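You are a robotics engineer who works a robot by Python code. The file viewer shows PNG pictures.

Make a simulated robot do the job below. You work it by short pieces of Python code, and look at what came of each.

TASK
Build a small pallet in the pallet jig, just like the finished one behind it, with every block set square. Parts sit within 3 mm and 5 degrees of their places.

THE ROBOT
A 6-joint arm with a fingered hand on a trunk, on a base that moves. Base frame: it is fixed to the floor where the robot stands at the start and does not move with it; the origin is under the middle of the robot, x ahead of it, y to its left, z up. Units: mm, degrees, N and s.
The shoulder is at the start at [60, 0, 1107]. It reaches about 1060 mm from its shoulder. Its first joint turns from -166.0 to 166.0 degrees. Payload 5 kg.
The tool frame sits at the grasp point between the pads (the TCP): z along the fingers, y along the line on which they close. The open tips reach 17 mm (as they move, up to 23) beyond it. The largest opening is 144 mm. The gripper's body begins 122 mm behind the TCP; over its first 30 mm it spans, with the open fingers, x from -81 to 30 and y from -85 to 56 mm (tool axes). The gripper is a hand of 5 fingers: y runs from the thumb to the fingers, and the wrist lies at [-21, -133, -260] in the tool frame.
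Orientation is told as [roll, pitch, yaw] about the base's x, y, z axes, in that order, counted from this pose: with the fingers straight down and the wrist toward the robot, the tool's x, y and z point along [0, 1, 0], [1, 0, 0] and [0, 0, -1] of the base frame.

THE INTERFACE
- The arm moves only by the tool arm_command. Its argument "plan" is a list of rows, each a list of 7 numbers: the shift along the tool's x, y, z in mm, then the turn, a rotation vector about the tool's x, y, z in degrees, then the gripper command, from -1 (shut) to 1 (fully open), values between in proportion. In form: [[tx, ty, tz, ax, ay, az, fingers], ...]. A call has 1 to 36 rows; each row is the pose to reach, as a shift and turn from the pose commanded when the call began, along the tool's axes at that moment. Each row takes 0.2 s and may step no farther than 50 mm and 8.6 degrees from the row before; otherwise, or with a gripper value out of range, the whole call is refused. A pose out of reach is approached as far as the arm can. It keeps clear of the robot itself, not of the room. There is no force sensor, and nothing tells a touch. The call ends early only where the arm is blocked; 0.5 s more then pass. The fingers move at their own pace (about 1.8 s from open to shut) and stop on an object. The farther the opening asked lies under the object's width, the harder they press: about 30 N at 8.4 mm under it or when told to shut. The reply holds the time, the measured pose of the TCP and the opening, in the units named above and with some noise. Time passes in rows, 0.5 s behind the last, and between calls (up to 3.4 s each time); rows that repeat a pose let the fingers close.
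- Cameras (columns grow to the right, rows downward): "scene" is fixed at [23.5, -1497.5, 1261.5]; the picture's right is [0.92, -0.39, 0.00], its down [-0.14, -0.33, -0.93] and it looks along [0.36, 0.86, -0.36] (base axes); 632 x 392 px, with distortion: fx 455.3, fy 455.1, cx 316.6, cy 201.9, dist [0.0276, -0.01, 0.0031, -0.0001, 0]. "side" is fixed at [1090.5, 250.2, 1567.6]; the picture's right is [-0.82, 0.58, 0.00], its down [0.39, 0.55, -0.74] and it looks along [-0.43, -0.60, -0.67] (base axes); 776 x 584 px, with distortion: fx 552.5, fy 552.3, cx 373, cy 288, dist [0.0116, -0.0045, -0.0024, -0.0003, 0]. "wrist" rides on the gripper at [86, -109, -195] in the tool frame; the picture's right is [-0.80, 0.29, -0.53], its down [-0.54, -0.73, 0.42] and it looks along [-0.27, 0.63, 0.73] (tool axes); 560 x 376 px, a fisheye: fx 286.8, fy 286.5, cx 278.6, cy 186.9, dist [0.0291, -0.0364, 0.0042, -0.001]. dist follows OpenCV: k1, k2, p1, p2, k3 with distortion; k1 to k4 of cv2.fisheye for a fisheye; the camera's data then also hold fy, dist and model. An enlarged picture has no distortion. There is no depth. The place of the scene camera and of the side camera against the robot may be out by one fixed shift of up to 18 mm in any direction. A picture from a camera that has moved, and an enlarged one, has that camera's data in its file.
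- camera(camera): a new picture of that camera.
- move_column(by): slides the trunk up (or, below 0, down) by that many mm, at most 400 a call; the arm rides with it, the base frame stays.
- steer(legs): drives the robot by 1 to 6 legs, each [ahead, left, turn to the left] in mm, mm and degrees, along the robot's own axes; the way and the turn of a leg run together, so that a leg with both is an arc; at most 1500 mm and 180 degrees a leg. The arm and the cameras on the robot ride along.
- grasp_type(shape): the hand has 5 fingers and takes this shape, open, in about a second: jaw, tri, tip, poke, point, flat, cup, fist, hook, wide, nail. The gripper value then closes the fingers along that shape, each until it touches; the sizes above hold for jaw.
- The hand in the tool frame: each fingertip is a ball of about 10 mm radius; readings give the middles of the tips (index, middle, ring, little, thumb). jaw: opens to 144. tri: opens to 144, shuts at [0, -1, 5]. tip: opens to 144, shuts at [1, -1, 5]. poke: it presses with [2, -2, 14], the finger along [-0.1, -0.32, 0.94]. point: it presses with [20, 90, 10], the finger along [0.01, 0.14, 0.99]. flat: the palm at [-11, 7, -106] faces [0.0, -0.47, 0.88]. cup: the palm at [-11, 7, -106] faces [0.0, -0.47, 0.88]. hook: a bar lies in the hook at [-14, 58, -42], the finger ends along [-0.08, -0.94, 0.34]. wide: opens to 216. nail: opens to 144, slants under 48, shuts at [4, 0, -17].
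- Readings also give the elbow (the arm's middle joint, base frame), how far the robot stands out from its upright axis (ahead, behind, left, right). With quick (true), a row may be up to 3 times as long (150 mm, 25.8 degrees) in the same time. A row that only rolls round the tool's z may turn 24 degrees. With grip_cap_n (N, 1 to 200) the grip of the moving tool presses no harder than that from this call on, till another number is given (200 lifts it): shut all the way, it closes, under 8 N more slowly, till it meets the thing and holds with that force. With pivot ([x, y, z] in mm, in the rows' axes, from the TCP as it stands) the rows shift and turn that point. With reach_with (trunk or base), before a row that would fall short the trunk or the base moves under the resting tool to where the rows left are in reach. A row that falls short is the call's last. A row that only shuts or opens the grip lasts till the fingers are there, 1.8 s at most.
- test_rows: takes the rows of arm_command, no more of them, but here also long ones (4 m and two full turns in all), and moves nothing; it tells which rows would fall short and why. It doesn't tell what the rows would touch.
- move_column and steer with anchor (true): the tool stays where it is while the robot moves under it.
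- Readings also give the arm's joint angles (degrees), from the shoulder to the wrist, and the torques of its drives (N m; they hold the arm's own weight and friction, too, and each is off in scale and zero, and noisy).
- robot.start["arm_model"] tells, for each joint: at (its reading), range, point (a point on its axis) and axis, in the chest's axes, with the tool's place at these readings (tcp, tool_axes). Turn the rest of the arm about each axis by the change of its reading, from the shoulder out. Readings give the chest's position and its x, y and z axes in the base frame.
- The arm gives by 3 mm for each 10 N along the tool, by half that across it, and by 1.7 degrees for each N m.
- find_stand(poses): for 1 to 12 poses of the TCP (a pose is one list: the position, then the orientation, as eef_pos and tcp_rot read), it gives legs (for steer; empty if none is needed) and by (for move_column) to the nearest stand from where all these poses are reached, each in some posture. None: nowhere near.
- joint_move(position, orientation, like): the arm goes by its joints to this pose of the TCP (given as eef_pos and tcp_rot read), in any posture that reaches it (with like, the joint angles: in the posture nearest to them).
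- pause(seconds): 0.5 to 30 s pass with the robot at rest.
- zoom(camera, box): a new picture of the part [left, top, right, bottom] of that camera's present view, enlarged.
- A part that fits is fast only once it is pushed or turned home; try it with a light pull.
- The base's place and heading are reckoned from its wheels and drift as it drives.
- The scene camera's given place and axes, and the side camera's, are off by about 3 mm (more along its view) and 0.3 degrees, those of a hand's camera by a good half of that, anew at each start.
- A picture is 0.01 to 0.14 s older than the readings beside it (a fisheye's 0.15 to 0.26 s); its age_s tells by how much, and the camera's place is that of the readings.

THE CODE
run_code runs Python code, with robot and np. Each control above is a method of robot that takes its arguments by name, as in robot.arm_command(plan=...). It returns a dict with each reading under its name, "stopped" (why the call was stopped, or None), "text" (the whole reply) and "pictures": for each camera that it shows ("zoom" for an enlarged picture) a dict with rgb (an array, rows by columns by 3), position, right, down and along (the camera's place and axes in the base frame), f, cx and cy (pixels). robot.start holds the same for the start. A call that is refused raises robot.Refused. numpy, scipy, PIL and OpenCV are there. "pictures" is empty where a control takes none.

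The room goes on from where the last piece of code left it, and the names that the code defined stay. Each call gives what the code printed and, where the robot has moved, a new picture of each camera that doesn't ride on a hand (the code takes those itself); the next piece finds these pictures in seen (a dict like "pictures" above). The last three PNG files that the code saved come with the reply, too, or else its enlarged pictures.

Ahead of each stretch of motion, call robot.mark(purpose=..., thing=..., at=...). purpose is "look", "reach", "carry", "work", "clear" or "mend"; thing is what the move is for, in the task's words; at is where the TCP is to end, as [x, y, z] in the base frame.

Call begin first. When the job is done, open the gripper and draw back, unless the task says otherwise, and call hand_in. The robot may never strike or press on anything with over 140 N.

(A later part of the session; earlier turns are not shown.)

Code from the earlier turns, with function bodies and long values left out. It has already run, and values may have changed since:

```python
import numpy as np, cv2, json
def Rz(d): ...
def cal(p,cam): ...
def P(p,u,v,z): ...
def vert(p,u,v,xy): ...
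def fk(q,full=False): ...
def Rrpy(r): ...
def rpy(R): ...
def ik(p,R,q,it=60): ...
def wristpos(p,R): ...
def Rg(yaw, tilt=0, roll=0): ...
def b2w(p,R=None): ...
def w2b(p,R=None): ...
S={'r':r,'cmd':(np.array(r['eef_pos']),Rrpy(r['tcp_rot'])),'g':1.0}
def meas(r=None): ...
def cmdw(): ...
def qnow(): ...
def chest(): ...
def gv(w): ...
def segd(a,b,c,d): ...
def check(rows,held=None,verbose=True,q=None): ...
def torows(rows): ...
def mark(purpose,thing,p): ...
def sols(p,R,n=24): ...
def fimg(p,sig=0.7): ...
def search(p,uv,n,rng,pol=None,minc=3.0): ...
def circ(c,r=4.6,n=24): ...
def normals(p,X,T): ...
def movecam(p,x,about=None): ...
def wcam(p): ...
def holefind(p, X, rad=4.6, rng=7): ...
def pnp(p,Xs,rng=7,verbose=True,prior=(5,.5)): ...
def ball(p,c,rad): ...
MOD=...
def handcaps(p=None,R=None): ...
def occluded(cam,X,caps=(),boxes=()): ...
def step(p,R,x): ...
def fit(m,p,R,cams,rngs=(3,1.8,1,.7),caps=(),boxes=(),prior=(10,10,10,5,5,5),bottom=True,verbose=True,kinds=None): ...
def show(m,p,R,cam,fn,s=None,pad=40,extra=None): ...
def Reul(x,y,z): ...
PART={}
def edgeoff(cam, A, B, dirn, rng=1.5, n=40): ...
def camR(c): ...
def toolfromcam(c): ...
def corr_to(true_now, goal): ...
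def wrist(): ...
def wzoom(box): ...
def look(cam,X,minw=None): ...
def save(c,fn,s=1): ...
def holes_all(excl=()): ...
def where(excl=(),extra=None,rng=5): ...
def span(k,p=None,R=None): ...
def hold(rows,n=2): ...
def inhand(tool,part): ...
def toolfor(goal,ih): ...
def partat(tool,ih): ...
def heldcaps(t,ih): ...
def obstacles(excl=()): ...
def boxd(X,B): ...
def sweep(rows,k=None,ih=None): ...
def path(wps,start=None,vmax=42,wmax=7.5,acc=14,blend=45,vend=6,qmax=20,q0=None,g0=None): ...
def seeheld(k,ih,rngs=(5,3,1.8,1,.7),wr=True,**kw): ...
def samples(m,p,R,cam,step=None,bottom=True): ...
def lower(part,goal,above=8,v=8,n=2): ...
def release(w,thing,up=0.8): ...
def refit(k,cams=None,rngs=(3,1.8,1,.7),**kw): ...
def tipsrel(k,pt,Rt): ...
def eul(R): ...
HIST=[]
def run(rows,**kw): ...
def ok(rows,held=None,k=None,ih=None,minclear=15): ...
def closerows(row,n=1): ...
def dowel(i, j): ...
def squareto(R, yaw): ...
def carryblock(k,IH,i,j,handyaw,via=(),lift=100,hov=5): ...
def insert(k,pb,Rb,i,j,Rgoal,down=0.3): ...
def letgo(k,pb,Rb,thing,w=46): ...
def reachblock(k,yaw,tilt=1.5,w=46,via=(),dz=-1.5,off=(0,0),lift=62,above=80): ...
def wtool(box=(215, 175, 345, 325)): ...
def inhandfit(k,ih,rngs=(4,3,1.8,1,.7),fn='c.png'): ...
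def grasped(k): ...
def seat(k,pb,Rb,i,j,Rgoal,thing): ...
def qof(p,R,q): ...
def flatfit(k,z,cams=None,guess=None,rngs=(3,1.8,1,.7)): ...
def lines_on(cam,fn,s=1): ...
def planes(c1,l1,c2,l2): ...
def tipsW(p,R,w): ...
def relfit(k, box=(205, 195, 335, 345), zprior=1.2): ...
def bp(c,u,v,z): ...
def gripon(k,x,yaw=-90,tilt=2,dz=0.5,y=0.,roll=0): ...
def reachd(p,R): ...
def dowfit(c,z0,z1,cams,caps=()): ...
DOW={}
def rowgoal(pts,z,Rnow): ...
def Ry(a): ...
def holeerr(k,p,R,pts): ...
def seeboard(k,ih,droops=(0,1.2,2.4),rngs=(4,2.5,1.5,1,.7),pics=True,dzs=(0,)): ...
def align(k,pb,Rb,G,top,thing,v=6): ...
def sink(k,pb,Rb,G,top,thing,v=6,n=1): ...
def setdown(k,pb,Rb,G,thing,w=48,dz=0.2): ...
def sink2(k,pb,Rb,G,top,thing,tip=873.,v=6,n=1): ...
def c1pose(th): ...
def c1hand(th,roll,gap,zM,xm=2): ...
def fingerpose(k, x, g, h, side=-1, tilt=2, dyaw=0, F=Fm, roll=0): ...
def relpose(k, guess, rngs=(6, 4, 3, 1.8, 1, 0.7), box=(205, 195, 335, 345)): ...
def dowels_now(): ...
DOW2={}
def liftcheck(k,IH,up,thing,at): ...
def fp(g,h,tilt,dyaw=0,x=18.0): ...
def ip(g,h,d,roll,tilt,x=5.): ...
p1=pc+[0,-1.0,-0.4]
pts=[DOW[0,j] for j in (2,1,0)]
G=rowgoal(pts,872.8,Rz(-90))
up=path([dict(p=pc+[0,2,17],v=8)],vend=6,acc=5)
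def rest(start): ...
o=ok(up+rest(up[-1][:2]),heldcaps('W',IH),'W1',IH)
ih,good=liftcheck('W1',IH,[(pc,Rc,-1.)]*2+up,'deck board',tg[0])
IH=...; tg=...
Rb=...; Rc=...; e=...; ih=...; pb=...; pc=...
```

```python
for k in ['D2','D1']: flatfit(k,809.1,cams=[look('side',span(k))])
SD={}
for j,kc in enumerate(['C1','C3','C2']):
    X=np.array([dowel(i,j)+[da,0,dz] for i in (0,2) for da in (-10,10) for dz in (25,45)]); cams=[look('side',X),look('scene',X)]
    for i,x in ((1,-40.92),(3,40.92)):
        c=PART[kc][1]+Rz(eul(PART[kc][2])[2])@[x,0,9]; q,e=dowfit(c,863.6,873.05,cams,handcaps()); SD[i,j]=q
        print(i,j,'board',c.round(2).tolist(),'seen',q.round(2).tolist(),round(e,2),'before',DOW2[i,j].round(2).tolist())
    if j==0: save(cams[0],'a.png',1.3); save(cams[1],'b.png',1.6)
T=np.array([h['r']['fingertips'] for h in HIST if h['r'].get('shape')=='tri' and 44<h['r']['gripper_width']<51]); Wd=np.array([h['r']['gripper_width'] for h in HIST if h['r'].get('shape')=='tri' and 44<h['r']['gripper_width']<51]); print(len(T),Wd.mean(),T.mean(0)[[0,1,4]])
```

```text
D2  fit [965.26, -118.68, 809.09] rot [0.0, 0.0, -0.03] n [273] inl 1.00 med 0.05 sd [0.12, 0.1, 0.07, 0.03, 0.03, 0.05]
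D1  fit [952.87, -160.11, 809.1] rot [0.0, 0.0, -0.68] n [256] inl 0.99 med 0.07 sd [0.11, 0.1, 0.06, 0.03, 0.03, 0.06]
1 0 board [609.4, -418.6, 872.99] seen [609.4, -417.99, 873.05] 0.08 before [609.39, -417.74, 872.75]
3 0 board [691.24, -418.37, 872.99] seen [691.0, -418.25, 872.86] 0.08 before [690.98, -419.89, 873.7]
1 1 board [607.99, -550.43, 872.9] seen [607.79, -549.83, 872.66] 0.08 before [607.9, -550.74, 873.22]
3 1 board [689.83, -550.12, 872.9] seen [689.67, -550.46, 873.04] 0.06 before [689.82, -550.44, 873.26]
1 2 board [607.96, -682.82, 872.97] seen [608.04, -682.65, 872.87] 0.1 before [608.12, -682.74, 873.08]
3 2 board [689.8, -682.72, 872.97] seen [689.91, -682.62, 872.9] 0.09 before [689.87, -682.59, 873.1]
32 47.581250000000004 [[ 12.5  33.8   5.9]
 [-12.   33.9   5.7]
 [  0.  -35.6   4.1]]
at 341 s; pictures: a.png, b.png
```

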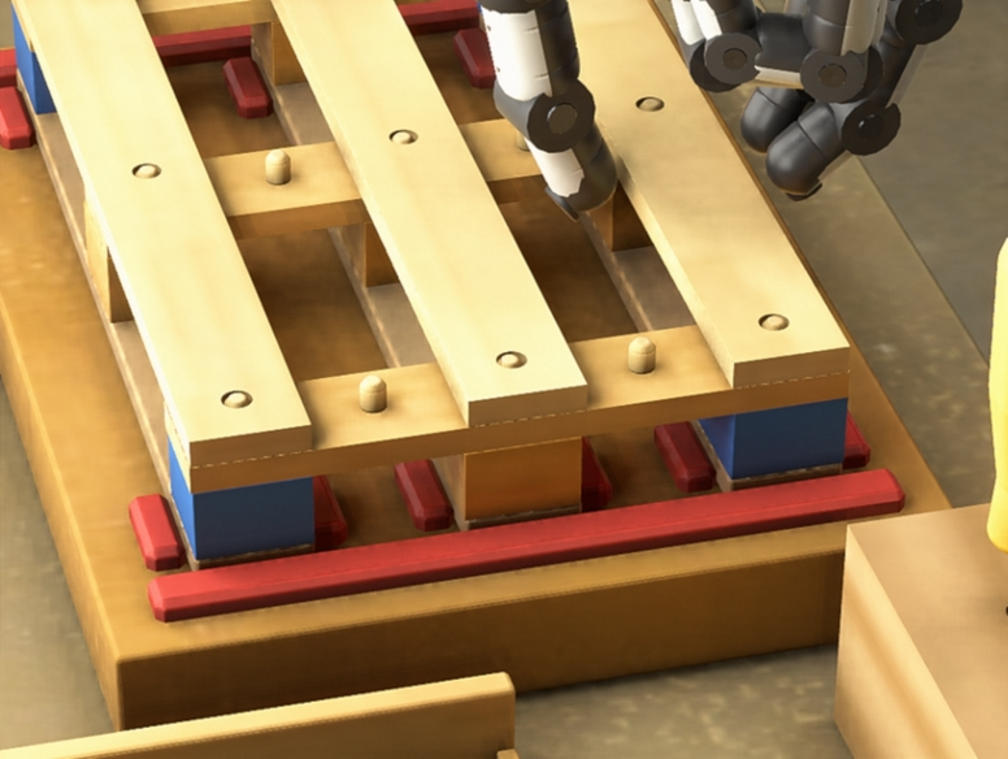

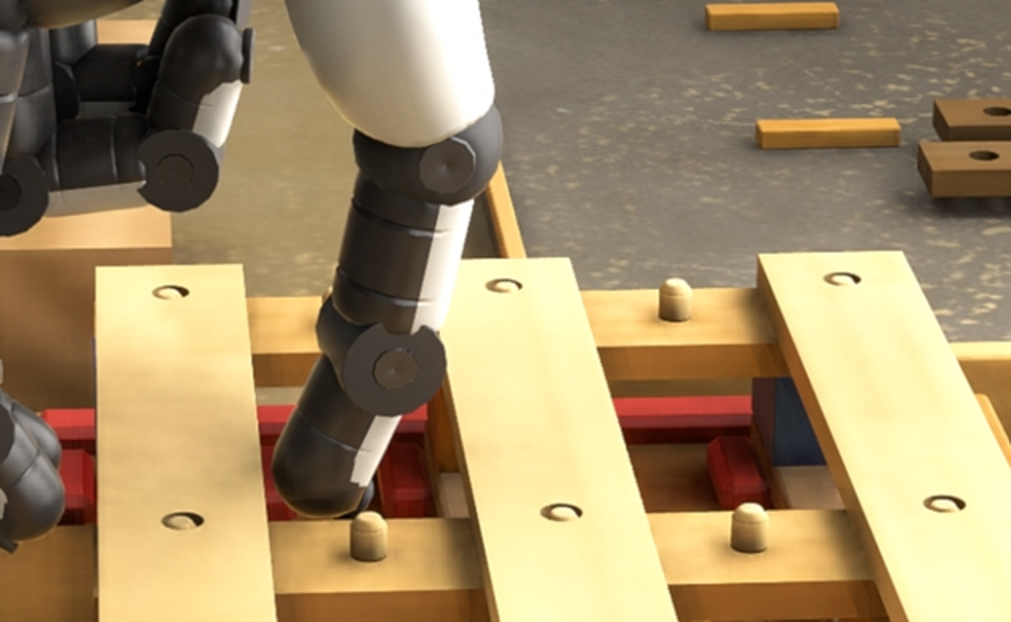

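```python
SD[1,0]=np.array([609.35,-418.4,873.05]); SD[1,1]=np.array([607.9,-550.5,873.05]); SD[1,2]=np.array([608.05,-682.7,873.05])
SD[3,0]=np.array([691.05,-418.3,873.05]); SD[3,1]=np.array([689.75,-550.4,873.05]); SD[3,2]=np.array([689.88,-682.65,873.05])
Tt=np.array([0.,-30.8,4.1]); t_,pd,Rd=PART['D1']
def tp(g,h,dy=0,tilt=1.5,x=-36.5):
    q=pd+Rd@[x,12.5+g,h]; Rt=Rz(dy)@Rd@Rg(-90,tilt); return q-Rt@Tt,Rt
H0=tp(7.5,15); tgt=H0[0]-[0.5,1.8,0.7]; pc,Rc=cmdw()
rows=hold(path([dict(p=pc+[0,0,58],v=26,r=30),dict(p=[730,-420,935],R=Rg(-135,1.5),r=90),dict(p=tgt+[-10,-10,80],R=H0[1],w=38,r=50),dict(p=tgt,v=16)],vmax=46,vend=4),2)
o=ok(rows)
mark('reach','deck board',tp(-2,-4)[0]); r=run(rows)
pt2,Rt2=relfit('D1'); tipsrel('D1',pt2,Rt2)
try:
    pt,Rt,wf,x=where(excl=[k for k in PART if k not in ('D1','D2')]); tipsrel('D1',pt,Rt)
except Exception as ex: print(ex)
print(S['r']['fingertips'])
```

```text
rows 23 qmin [  1.2  46.7  60.1 -67.   79.2  82.6] qmax [ 42.8  59.5  68.7 -63.4 116.  105.4] 
  qend [  1.2  59.5  60.1 -65.   79.2  86.9] min|q5| 79.2 ikerr 0.0 maxdq 3.7 reach 701.0 clear 131 (4, 4)
sweep 2|W1 20|W1 41|W1 44|W1 45|W2 46|W2 46|W2 45|W3 43|W3 43|W3 63|W3 86|wallR 89|wallR 91|D1 80|D1 69|D1 56|D1 41|D1 26|D1 12|D1 5|D1 5|D1 5|D1
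t 346.8 at [ 916.1 -170.   830.2] [ -0.1  -1.2 -90.9] err [0.3 2.1 1.9] [0.3, 0.09, -0.22] w 39.4 stopped None
 rel  fit [35.76, -9.21, 20.91] rot [-178.78, 0.11, 0.03] n [62] inl 1.00 med 0.06 sd [0.34, 0.45, 0.92, 0.31, 0.3, 0.39]
 tcp by part [ 917.  -168.3  830.3] vs reading [0.9 1.7 0. ] vs cmd [1.3 3.8 2. ]
 tips in part frame [[-23.8, -36.8, 16.6], [-48.9, -37.4, 16.9], [-35.7, 20.8, 16.3]]
pnp 5 [-1.31, 1.09, 0.83, 0.33, -0.06, 0.18] res px [0.19, 0.11, 0.07, 0.09, 0.11]
 true tcp [ 916.2 -169.1  828.9] [0.04, -0.93, -90.6] | vs cam-reading [-0.8  1.9  0.1] vs reading [ 0.1  1.  -1.3] vs cmd [0.4 3.1 0.6]
 tips in part frame [[-24.5, -37.4, 15.1], [-49.6, -38.2, 15.3], [-36.6, 20.0, 15.1]]
[[12.1, 28.0, 5.1], [-13.0, 28.7, 4.9], [-34.9, -9.9, -78.6], [-51.5, -11.8, -86.6], [0.0, -29.5, 4.2]]
at 347 s; pictures: scene, side, c.png
```

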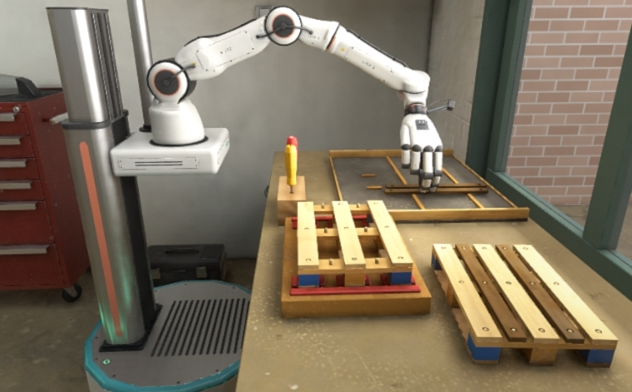

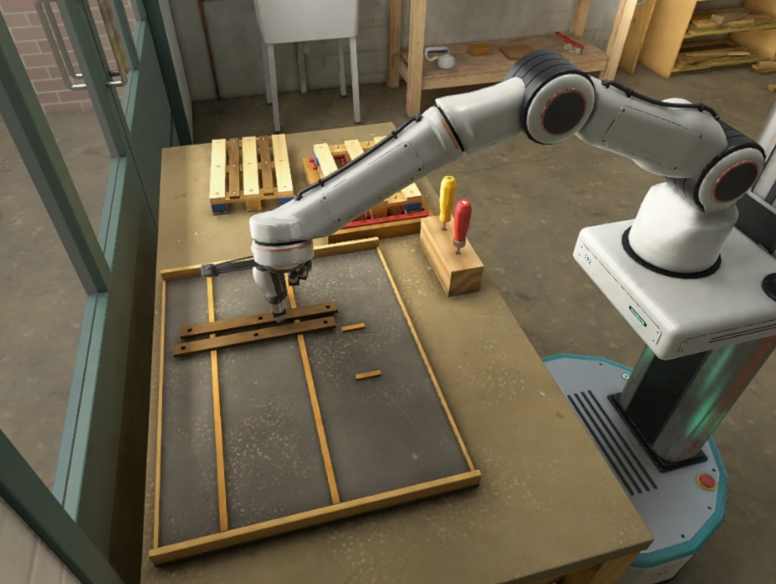

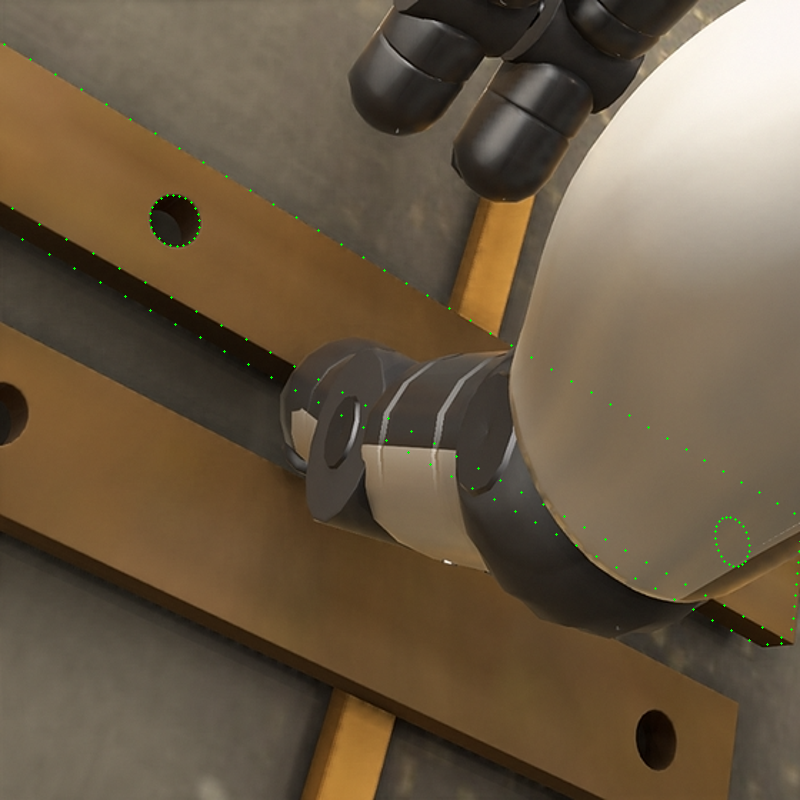

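```python
bias=np.array([0.8,2.8,1.3]); wp=[]
for (g_,h_,dy,v) in [(7.3,7.9,0,4),(3.5,7.0,1,3),(-1,2.2,3,4),(-2.5,-4.0,4.5,4)]:
    a=tp(g_,h_,dy); wp.append(dict(p=a[0]-bias,R=a[1],v=v,r=1))
rows=hold(path(wp,vend=3,acc=4,wmax=4),2); mark('reach','deck board',rows[-1][0]); r=run(rows)
pv=pd+Rd@[92,0,0]; gs=(pv+Rz(5.5)@(pd-pv),Rz(5.5)@Rd)
a,d=relpose('D1',gs,rngs=(4,3,1.8,1,.7)); pm,Rm=meas(); print((pm+np.array(S['r']['fingertips'])@Rm.T)[[0,1,4]], partat((pm,Rm),a)[0], eul(partat((pm,Rm),a)[1]))
```

```text
t 348.7 at [ 918.6 -181.3  809.8] [  0.   -1.2 -86.2] err [0.9 1.8 1.1] [0.3, 0.02, -0.02] w 39.5 stopped None
  fit [35.29, -3.74, 1.0] rot [-178.75, 0.02, 0.41] n [66] inl 1.00 med 0.05 sd [0.6, 1.16, 2.17, 0.63, 0.6, 0.47]
 tips in part frame [[-23.0, -32.0, -3.4], [-48.1, -32.9, -3.2], [-35.3, 27.4, -3.1]]
[[ 932.6 -208.6  805.3]
 [ 907.6 -210.9  805.5]
 [ 916.8 -150.   805.7]] [ 953.6 -175.3  808.7] [ 0.1 -0.   3.4]
at 349 s; pictures: scene, side, c.png
```

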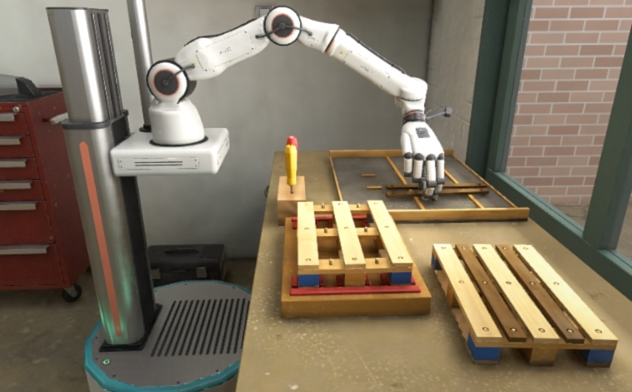

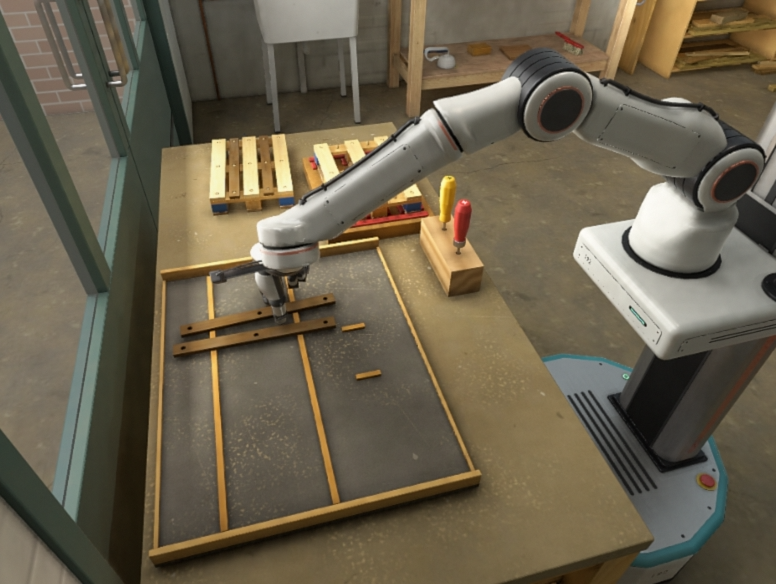

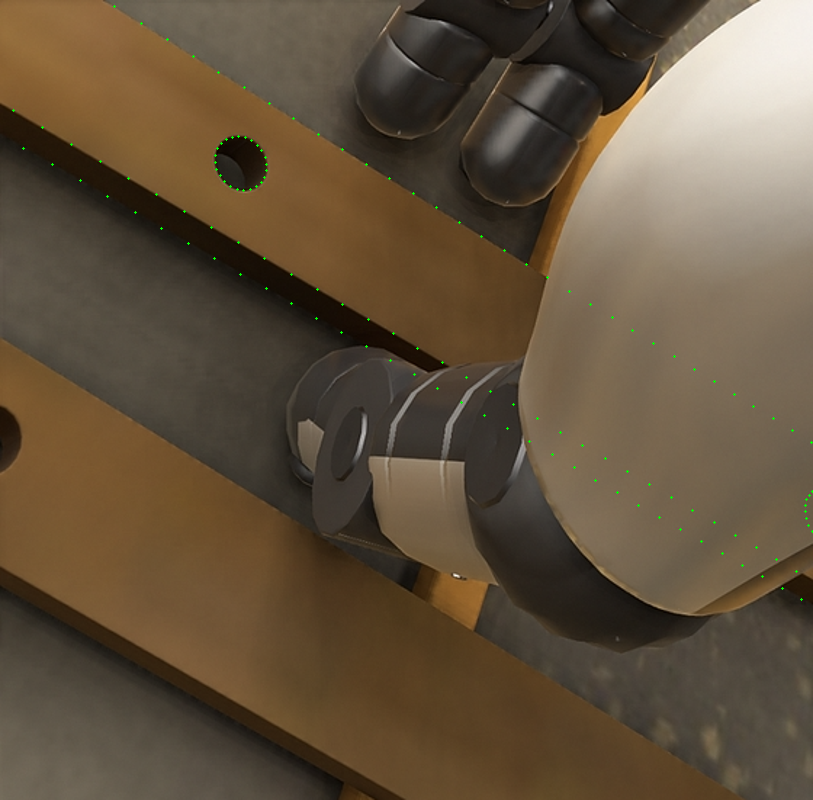

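```python
pc,Rc=cmdw(); p1=pc+[0,-0.6,-0.7]
mark('reach','deck board',p1); r=run([(p1,Rc,S['g']),(p1,Rc,-1.)],grip_cap_n=13)
HP=131.755
def dgoal(pts,zfar,pitch,da=0.,dl=0.):
    # pts: dowels from the gripped (near) end to the far end; pose with the far hole's bottom at zfar
    P=np.array(pts)[:,:2]; d=P[2]-P[0]; d/=np.linalg.norm(d); n=np.array([-d[1],d[0]]); dev=(P[1]-(P[0]+P[2])/2)@n
    c=(P[0]+P[2])/2+n*dev/2+d*dl+np.array([da,0]); R=Rz(np.degrees(np.arctan2(d[1],d[0])))@Ry(pitch)
    far=np.r_[c+d*HP,zfar]; return far-R@[HP,0,-9],R
IH=(np.array([35.3,-1.2,0.6]),Rg(-90,1.4).T@Rz(-1.5))
pts=[SD[1,j] for j in (0,1,2)]
Gh=dgoal(pts,881,4.6); tg=toolfor((Gh[0]-[1.0,0,-0.5],Gh[1]@Ry(-1.5)),IH); print(Gh[0],tg[0],rpy(tg[1]))
pc,Rc=cmdw(); up=path([dict(p=pc+[0,-1,17],v=8)],vend=6,acc=5)
def rest(start): return hold(path([dict(p=pc+[-6,-4,112],v=28,r=55),dict(p=[745,-470,938],R=Rg(-145,1.5),r=90),dict(p=tg[0]+[3,0,32],R=tg[1],r=26),dict(p=tg[0],v=14)],vmax=46,start=start),2)
o=ok(up+rest(up[-1][:2]),heldcaps('D',IH),'D1',IH)
```

```text
t 350.2 at [ 919.3 -181.3  810. ] [  0.   -1.3 -86.2] err [1.5 2.4 2. ] [0.2, 0.01, -0.02] w 19.0 stopped None
[ 608.3 -551.7  900.5] [ 605.4 -516.5  903.6] [  -3.1   -1.3 -178.7]
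rows 24 qmin [  2.4  49.1  42.3 -74.5  72.4  80.3] qmax [ 41.9  61.2  65.  -64.6 133.6  90.1] 
  qend [ 41.9  61.2  46.  -70.3 129.6  90.1] min|q5| 72.4 ikerr 0.0 maxdq 5.7 reach 741.0 clear 83 (21, 8)
sweep 5|floor|11.2|floor 11|floor|17.0|floor 17|floor|22.3|floor 30|floor|36.1|floor 50|D2|55.8|D2 75|D2|81.6|D2 101|D2|109.2|D2 109|wallR|108.9|wallR 96|wallR|96.1|wallR 93|wallR|98.3|wallR 78|W3|91.6|W3 53|W3|64.7|W3 46|W3|51.9|W3 48|W3|53.4|W3 49|W3|53.9|W3 50|W3|52.6|W3 49|W2|49.5|W3 48|W2|46.8|C2d 48|W2|43.4|BB2d 38|W1|33.9|W2 25|W1|21.4|C2d 15|W1|11.8|C2d 15|W1|11.8|C2d 15|W1|11.8|C2d
at 350 s; pictures: scene, side
```

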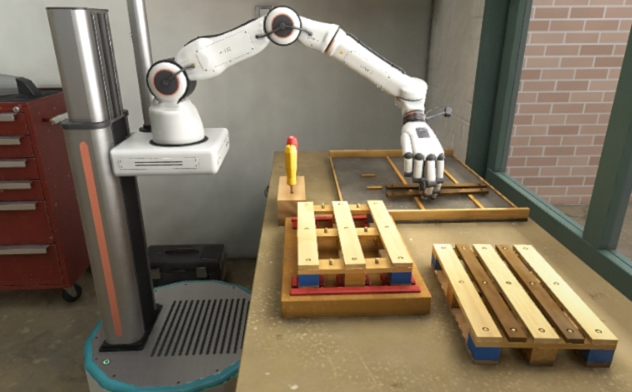

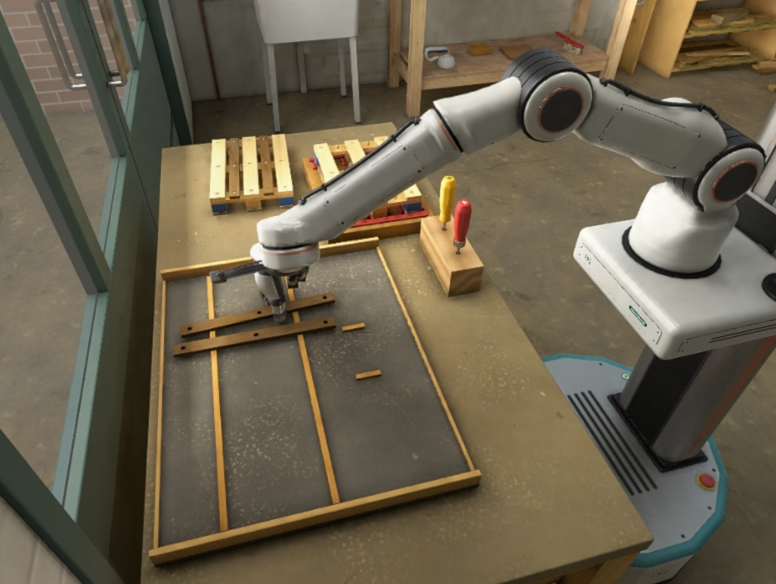

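```python
ih,good=liftcheck('D1',IH,up,'deck board',tg[0])
if good:
    dy=eul(IH[1].T@ih[1])[2]; IH=(IH[0],IH[1]@Rz(dy*.7))
    tg=toolfor((Gh[0]-[1.0,0,-0.5],Gh[1]@Ry(-1.5)),IH)
    rows=rest(None); r=run(rows)
    pb,Rb=seeboard('D1',IH,droops=(0,1,2),dzs=(0,-1.5)); e=holeerr('D1',pb,Rb,pts)
```

```text
t 351.3 at [ 918.4 -183.7  825.4] [  0.1  -1.6 -86.2] err [0.6 1.  0.4] [-0.1, -0.11, -0.02] w 19.0 stopped None
 in hand [34.8 -0.6  0.9] [ 0.4 -0.2 -0.5] [67] 0.99 tips [[-20.8, -19.5, -3.5], [-45.9, -20.7, -4.8], [-36.0, 20.8, -3.8]]
t 356.4 at [ 606.2 -517.   903.2] [  -3.2   -1.5 -178.3] err [ 1.1 -0.5 -0.4] [0.09, 0.2, 0.06] w 20.6 stopped None
 expect [ 608.4 -552.2  900.6] [ -0.2   3.2 -90.2] 
 fit [609.41, -551.86, 900.58] [-0.06, 3.44, -89.53] n [138, 242] inl 0.94 med 0.09 sd [0.07, 0.21, 0.08, 0.05, 0.8, 0.06] scores [358, 358, 358, 358, 358, 358]
 hole bottoms - dowel tips [[-1.0, -1.4, 26.5], [1.5, -0.8, 18.6], [2.4, -0.1, 10.6]]
at 356 s; pictures: scene, side, c.png, a.png, b.png
```

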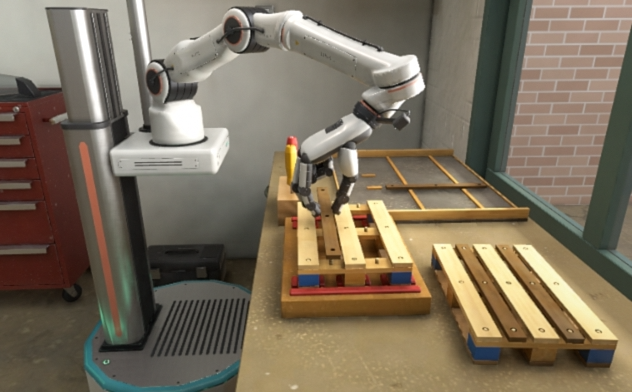

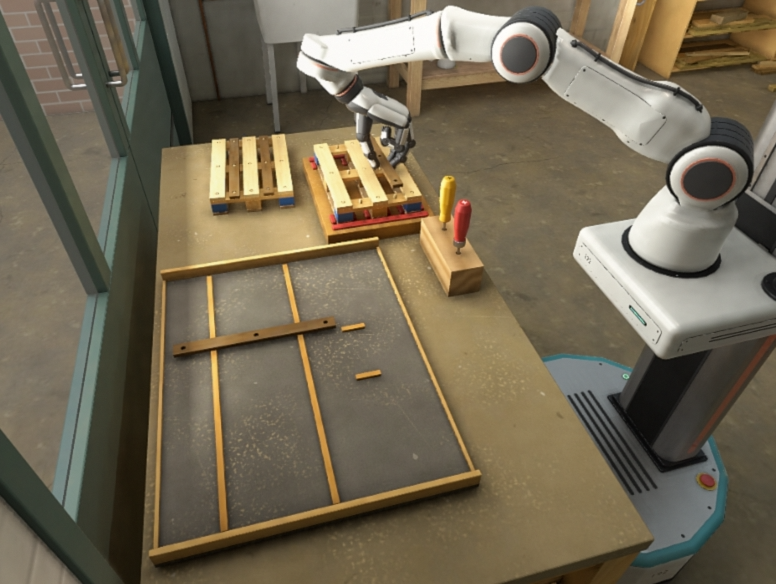

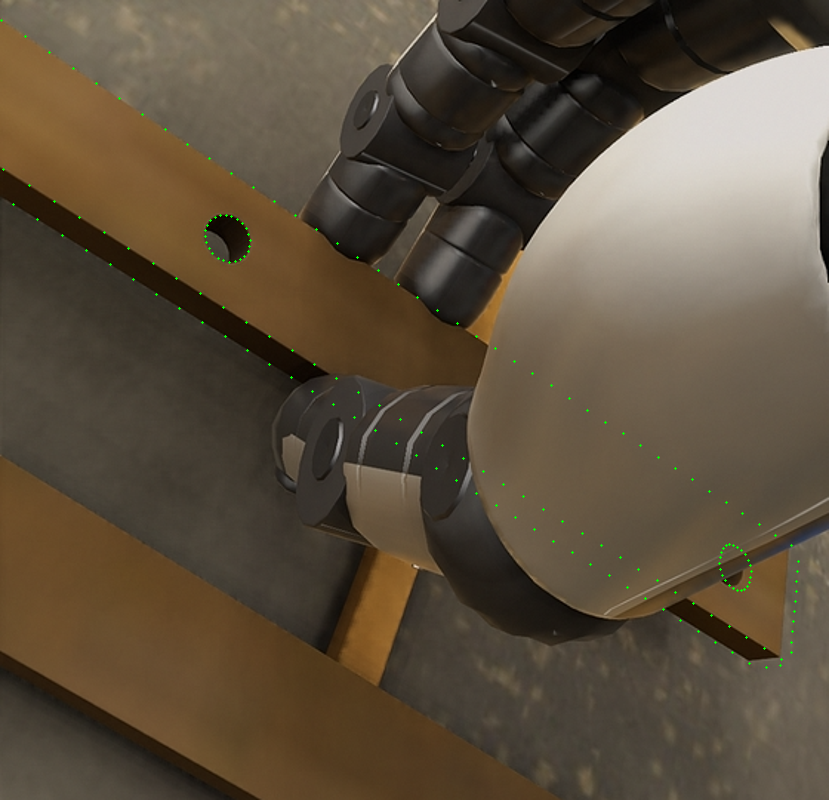

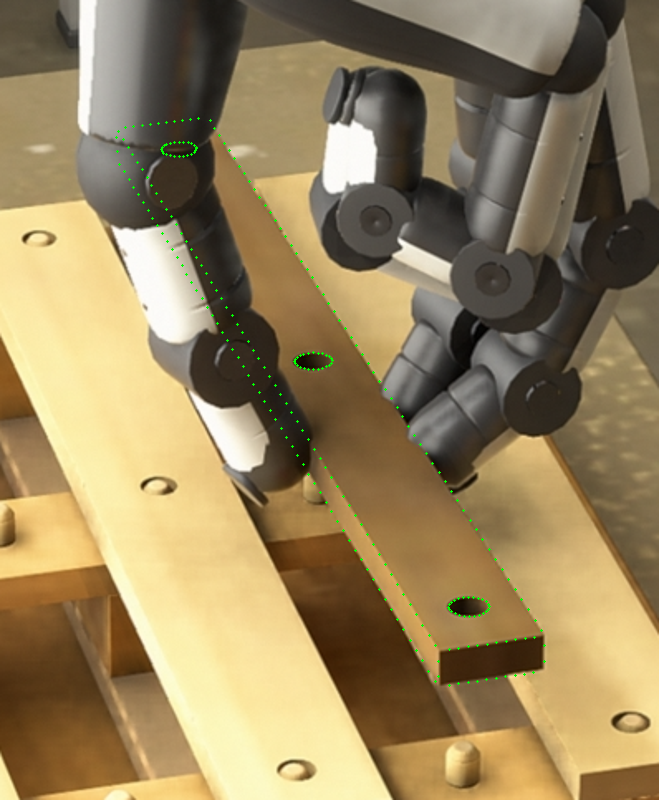

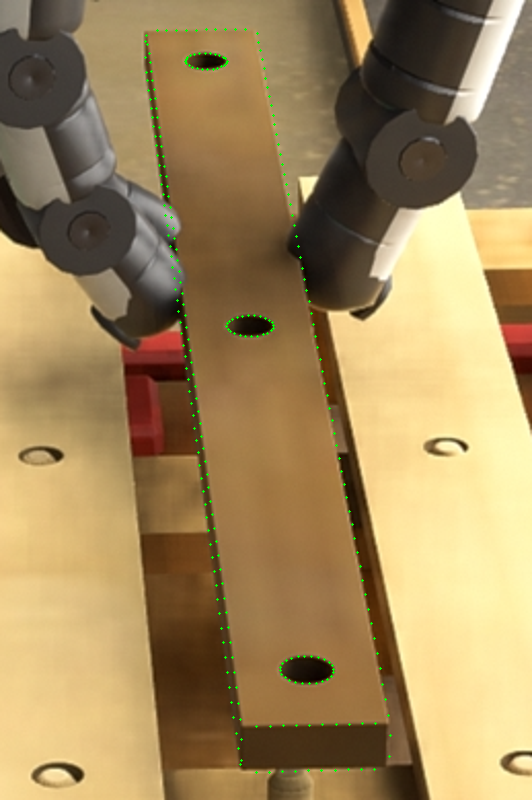

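```python
def dmove(k,pb,Rb,goals,vs,n=1,thing='deck board',**kw):
    wp=[]
    for gl,v in zip(goals,vs):
        g=corr_to((pb,Rb),gl); wp.append(dict(p=g[0],R=g[1],v=v,r=.6))
    rows=hold(path(wp,vend=3,acc=4,wmax=1),n); ih=inhand(meas(),(pb,Rb)); mark('carry',thing,rows[-1][0]); run(rows,**kw); return ih
pb,Rb=seeboard('D1',inhand(meas(),(pb,Rb)),droops=(0,1),pics=False); e=holeerr('D1',pb,Rb,pts)
assert S['fq']['inl']>.88
ih=dmove('D1',pb,Rb,[dgoal(pts,876.5,4.6,dl=-.3)],[5])
pb,Rb=seeboard('D1',ih,droops=(0,.6)); e=holeerr('D1',pb,Rb,pts)
if np.abs(e[2,:2]).max()<2.8 and S['fq']['inl']>.88 and e[2,2]>0:
    ih=dmove('D1',pb,Rb,[dgoal(pts,min(875,873+e[2,2]-.5),4.6,dl=-.3),dgoal(pts,866.3,4.6,dl=-.3)],[2.5,3.5])
    pb,Rb=seeboard('D1',ih,droops=(0,-1.5,1),dzs=(0,2)); e=holeerr('D1',pb,Rb,pts)
```

```text
expect [ 609.4 -551.9  900.6] [ -0.1   3.4 -89.5] 
 fit [609.42, -551.92, 900.58] [0.03, 3.43, -89.53] n [140, 242] inl 0.94 med 0.10 sd [0.07, 0.22, 0.09, 0.05, 0.83, 0.06] scores [359, 359]
 hole bottoms - dowel tips [[-1.0, -1.5, 26.4], [1.5, -0.9, 18.5], [2.4, -0.2, 10.7]]
t 357.1 at [ 605.5 -516.4  899. ] [  -4.1   -1.7 -179.2] err [ 1.  -0.4 -0.7] [-0.17, 0.39, -0.11] w 20.6 stopped None
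 expect [ 608.1 -551.3  895.8] [ -0.2   4.3 -90.5] 
 fit [608.82, -550.37, 895.78] [-0.15, 4.51, -90.42] n [142, 254] inl 0.93 med 0.11 sd [0.07, 0.22, 0.09, 0.05, 0.88, 0.08] scores [368, 368]
 hole bottoms - dowel tips [[0.4, 0.1, 24.1], [0.9, 0.8, 13.8], [-0.2, 1.7, 3.4]]
t 358.2 at [ 604.3 -516.9  889.7] [  -4.2   -1.1 -178.7] err [ 0.4  0.1 -0.1] [-0.15, -0.06, 0.26] w 20.5 stopped None
 expect [ 608.  -550.9  886.5] [  0.5   4.6 -89.9] 
 fit [608.78, -551.42, 886.7] [-0.04, 4.37, -90.06] n [138, 252] inl 0.95 med 0.09 sd [0.08, 0.23, 0.09, 0.06, 0.87, 0.07] scores [369, 369, 369, 369, 369, 369]
 hole bottoms - dowel tips [[-0.4, -1.0, 14.7], [0.9, -0.2, 4.7], [0.6, 0.6, -5.4]]
at 358 s; pictures: scene, side, a.png, b.png
```

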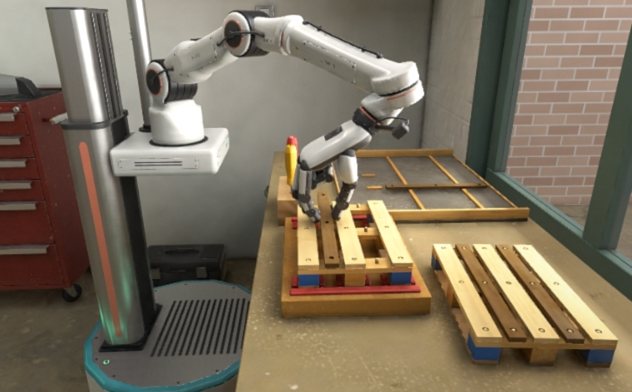

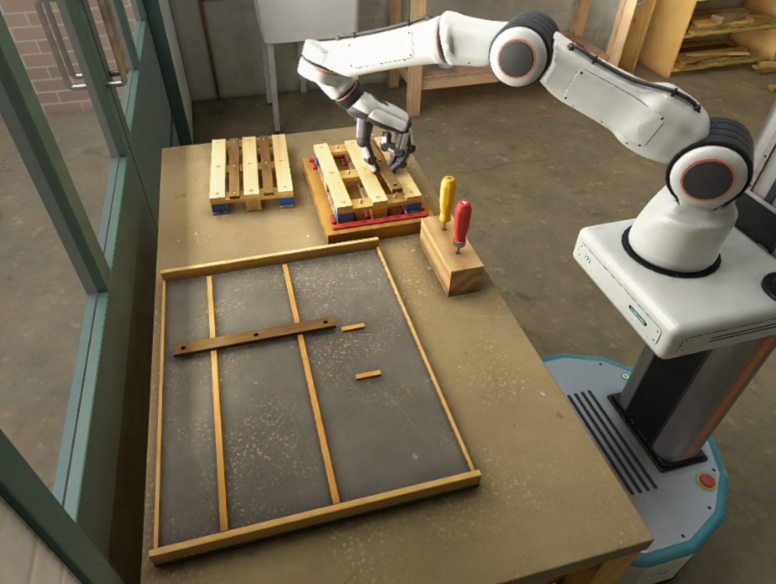

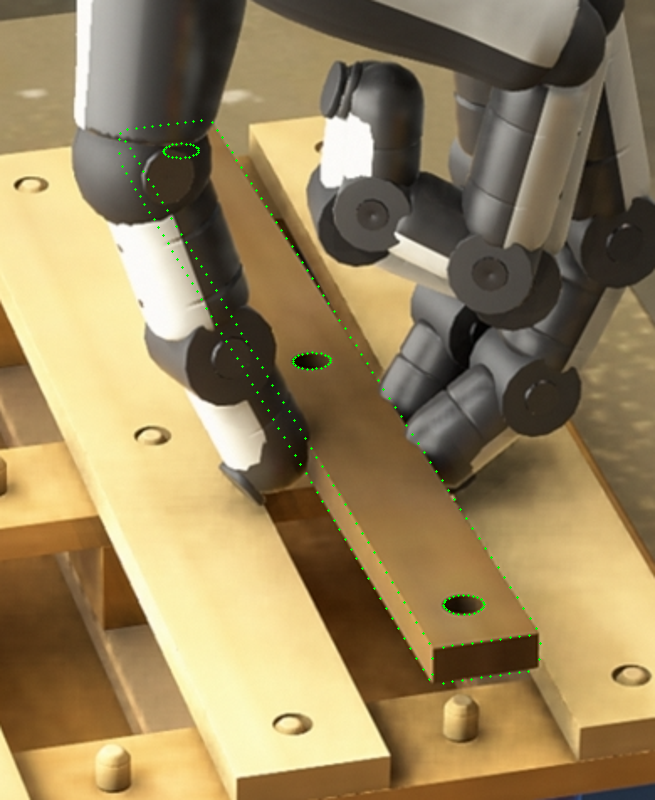

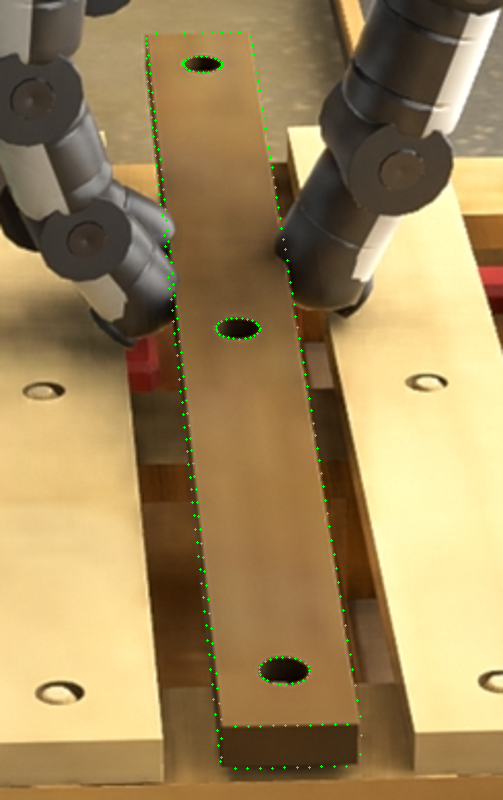

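```python
pc,Rc=cmdw(); p1=pc+[-0.3,0,-1.6]; ih=inhand(meas(),(pb,Rb)); mark('carry','deck board',p1)
run([(p1,Rc,-1.)]*2)
pb,Rb=seeboard('D1',ih,droops=(0,-.5),pics=False); e=holeerr('D1',pb,Rb,pts)
if np.abs(e[:,:2]).max()<1.6:
    ih=inhand(meas(),(pb,Rb)); run([(p1,Rc,-1.)]*2,grip_cap_n=4)
    pb,Rb=seeboard('D1',ih,droops=(0,-1,-2.5,-4.3),dzs=(0,-2)); e=holeerr('D1',pb,Rb,pts)
```

```text
t 359.1 at [ 605.1 -516.8  887.4] [  -4.3   -1.1 -178.7] err [ 1.5  0.2 -0.8] [-0.05, -0.06, 0.26] w 18.5 stopped None
 expect [ 609.6 -551.3  884.3] [ -0.    4.5 -90.1] 
 fit [607.49, -551.76, 884.09] [2.62, 4.19, -90.11] n [131, 231] inl 0.93 med 0.12 sd [0.07, 0.25, 0.11, 0.06, 0.85, 0.08] scores [338, 338]
 hole bottoms - dowel tips [[-1.2, -1.3, 11.7], [0.0, -0.6, 2.1], [-0.4, 0.2, -7.6]]
t 359.9 at [ 605.1 -516.8  887.6] [  -4.2   -1.1 -178.7] err [ 1.5  0.2 -0.6] [-0.15, -0.06, 0.26] w 16.6 stopped None
 expect [ 607.5 -551.8  884.3] [  2.6   4.1 -90.1] 
 fit [607.4, -551.89, 883.67] [3.23, 3.91, -90.14] n [133, 232] inl 0.90 med 0.13 sd [0.07, 0.25, 0.11, 0.06, 0.94, 0.09] scores [330, 330, 330, 329, 329, 177, 175, 175]
 hole bottoms - dowel tips [[-1.1, -1.4, 10.6], [0.0, -0.8, 1.7], [-0.5, -0.0, -7.3]]
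at 361 s; pictures: scene, side, a.png, b.png
```

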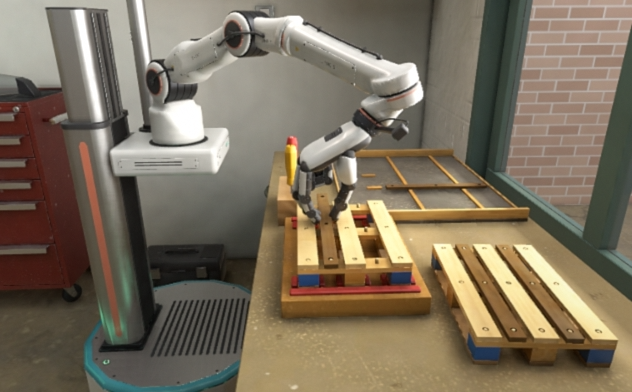

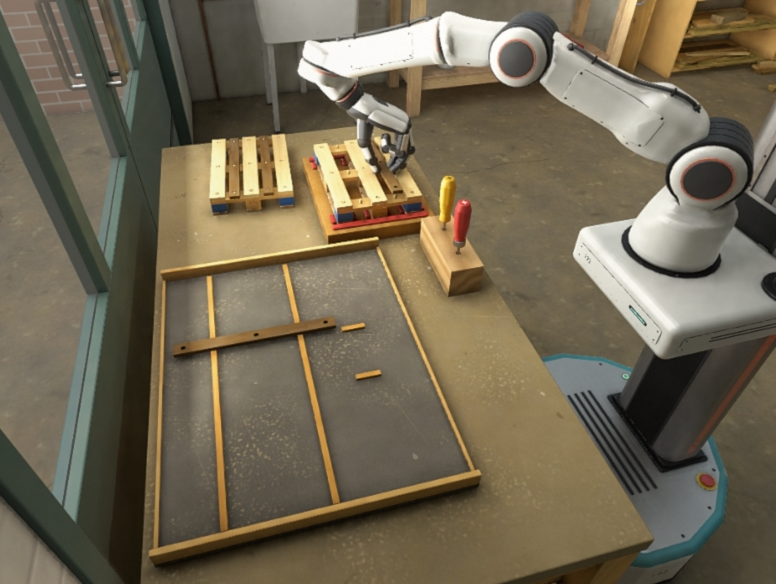

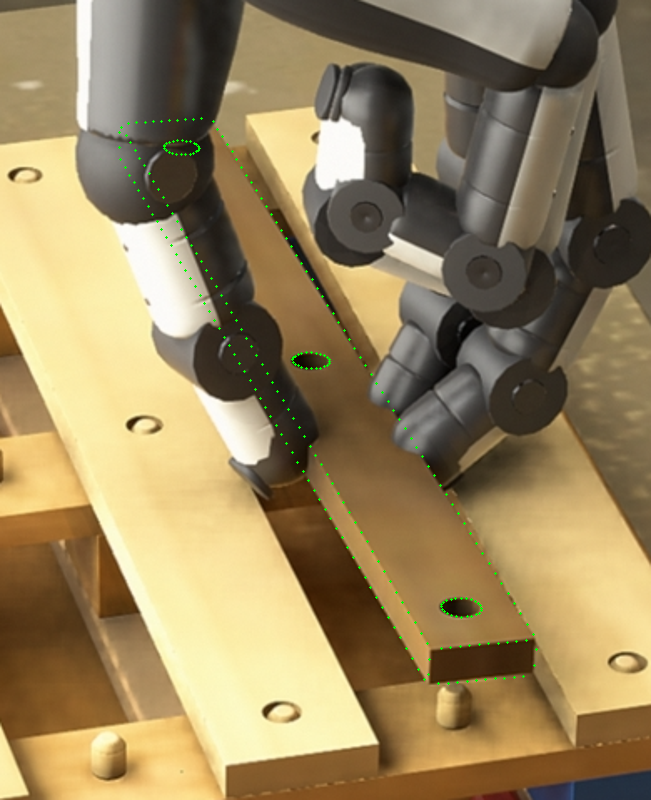

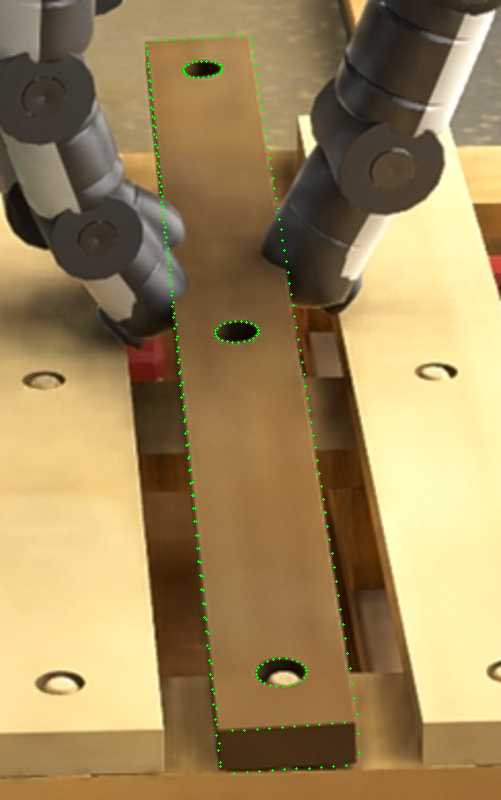

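```python
pc,Rc=cmdw(); mark('clear','deck board',pc); run([(pc,Rc,gv(38))],grip_cap_n=13)
Gs=rowgoal(pts,872.8,Rz(-90)); PART['D1']=('D',*Gs)
pb,Rb=seeboard('D1',inhand(meas(),Gs),droops=(0,1,2,3),dzs=(0,3,6)); e=holeerr('D1',pb,Rb,pts)
```

```text
t 362.6 at [ 605.6 -516.4  889.6] [  -4.1   -1.  -178.8] err [2.  0.6 1.4] [-0.25, -0.16, 0.16] w 40.8 stopped None
 expect [ 608.4 -550.5  872.8] [  0.    0.  -90.3] 
 fit [608.73, -550.96, 872.66] [-0.2, -0.06, -90.13] n [158, 269] inl 0.95 med 0.08 sd [0.06, 0.2, 0.09, 0.05, 0.78, 0.04] scores [406, 406, 406, 406, 405, 405, 405, 226, 205, 204, 203, 189]
 hole bottoms - dowel tips [[-0.3, -0.8, -9.5], [0.8, -0.5, -9.4], [0.3, -0.0, -9.3]]
at 363 s; pictures: scene, side, a.png, b.png
```

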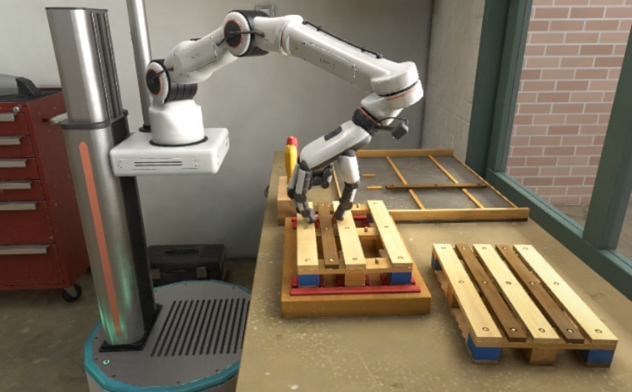

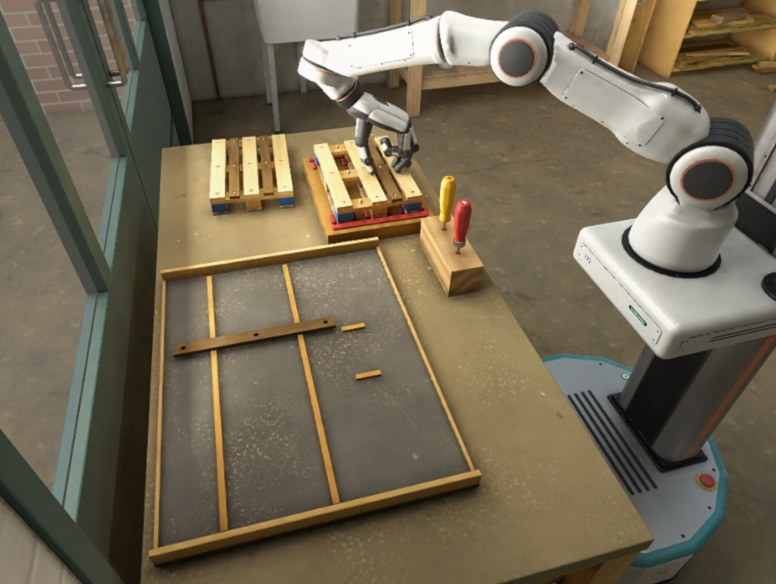

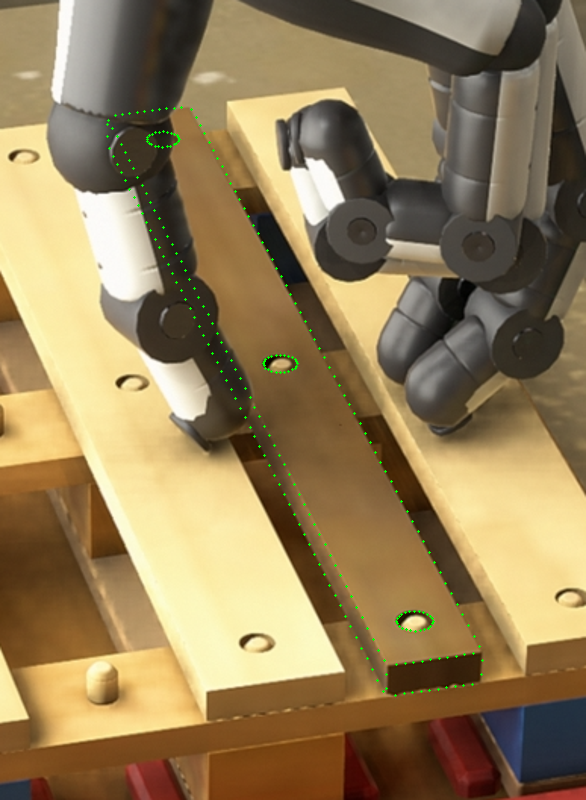

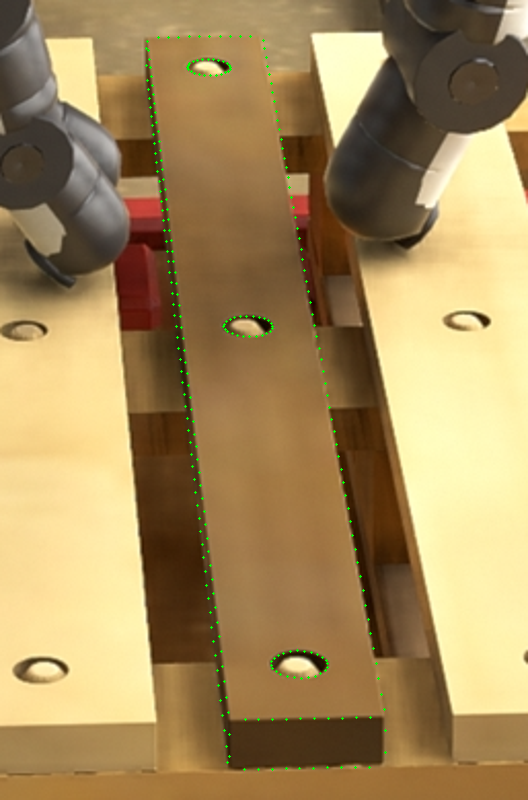

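```python
PART['D1']=('D',pb,Rb)
flatfit('D2',809.1,cams=[look('side',span('D2'))])
g=gripon('D2',-48.5,-90,tilt=1.5,dz=0.3); tgt=g[0]-[0.7,2.0,1.0]; pc,Rc=cmdw()
rows=hold(path([dict(p=pc+[0,0,46],v=26,r=26),dict(p=[750,-400,935],R=Rg(-132,1.5),r=90),dict(p=tgt+[-10,-10,92],R=g[1],w=40,r=52),dict(p=tgt,v=16)],vmax=46,vend=4),2)
o=ok(rows)
mark('reach','deck board',rows[-1][0]); r=run(rows)
a,d=relpose('D2',PART['D2'][1:],rngs=(4,3,1.8,1,.7)); pm,Rm=meas(); print((pm+np.array(S['r']['fingertips'])@Rm.T)[[0,1,4]])
```

```text
D2  fit [965.23, -118.66, 809.1] rot [0.0, 0.0, -0.04] n [270] inl 0.99 med 0.09 sd [0.12, 0.1, 0.06, 0.04, 0.03, 0.06]
rows 24 qmin [ -3.   46.6  44.5 -72.7  80.1  85.3] qmax [ 42.3  62.   69.4 -65.  133.7  90.3] 
  qend [ -3.   60.9  60.5 -65.   80.1  90.3] min|q5| 80.1 ikerr 0.0 maxdq 6.3 reach 737.0 clear 142 (5, 4)
sweep 10|W1 32|W1 46|D1 46|D1 46|W2 47|W2 47|W3 45|W3 43|W3 57|W3 87|wallR 88|wallR 102|wallR 86|D2 76|D2 64|D2 52|D2 38|D2 24|D2 10|D2 4|D2 0|floor 0|floor 0|floor
t 367.9 at [ 917.4 -119.6  808.7] [  0.   -1.5 -89.8] err [2.2 2.9 0.3] [-0.0, -0.0, 0.24] w 40.0 stopped None
  fit [48.77, 0.79, 1.46] rot [-178.43, 0.0, 0.46] n [65] inl 1.00 med 0.04 sd [0.55, 1.46, 2.65, 0.7, 0.6, 0.48]
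 tips in part frame [[-36.9, -30.2, -3.9], [-61.2, -29.7, -2.4], [-48.3, 30.6, -3.4]]
[[ 929.1 -150.3  803.3]
 [ 904.8 -149.6  804.8]
 [ 918.   -89.4  803.9]]
at 368 s; pictures: scene, side, c.png
```

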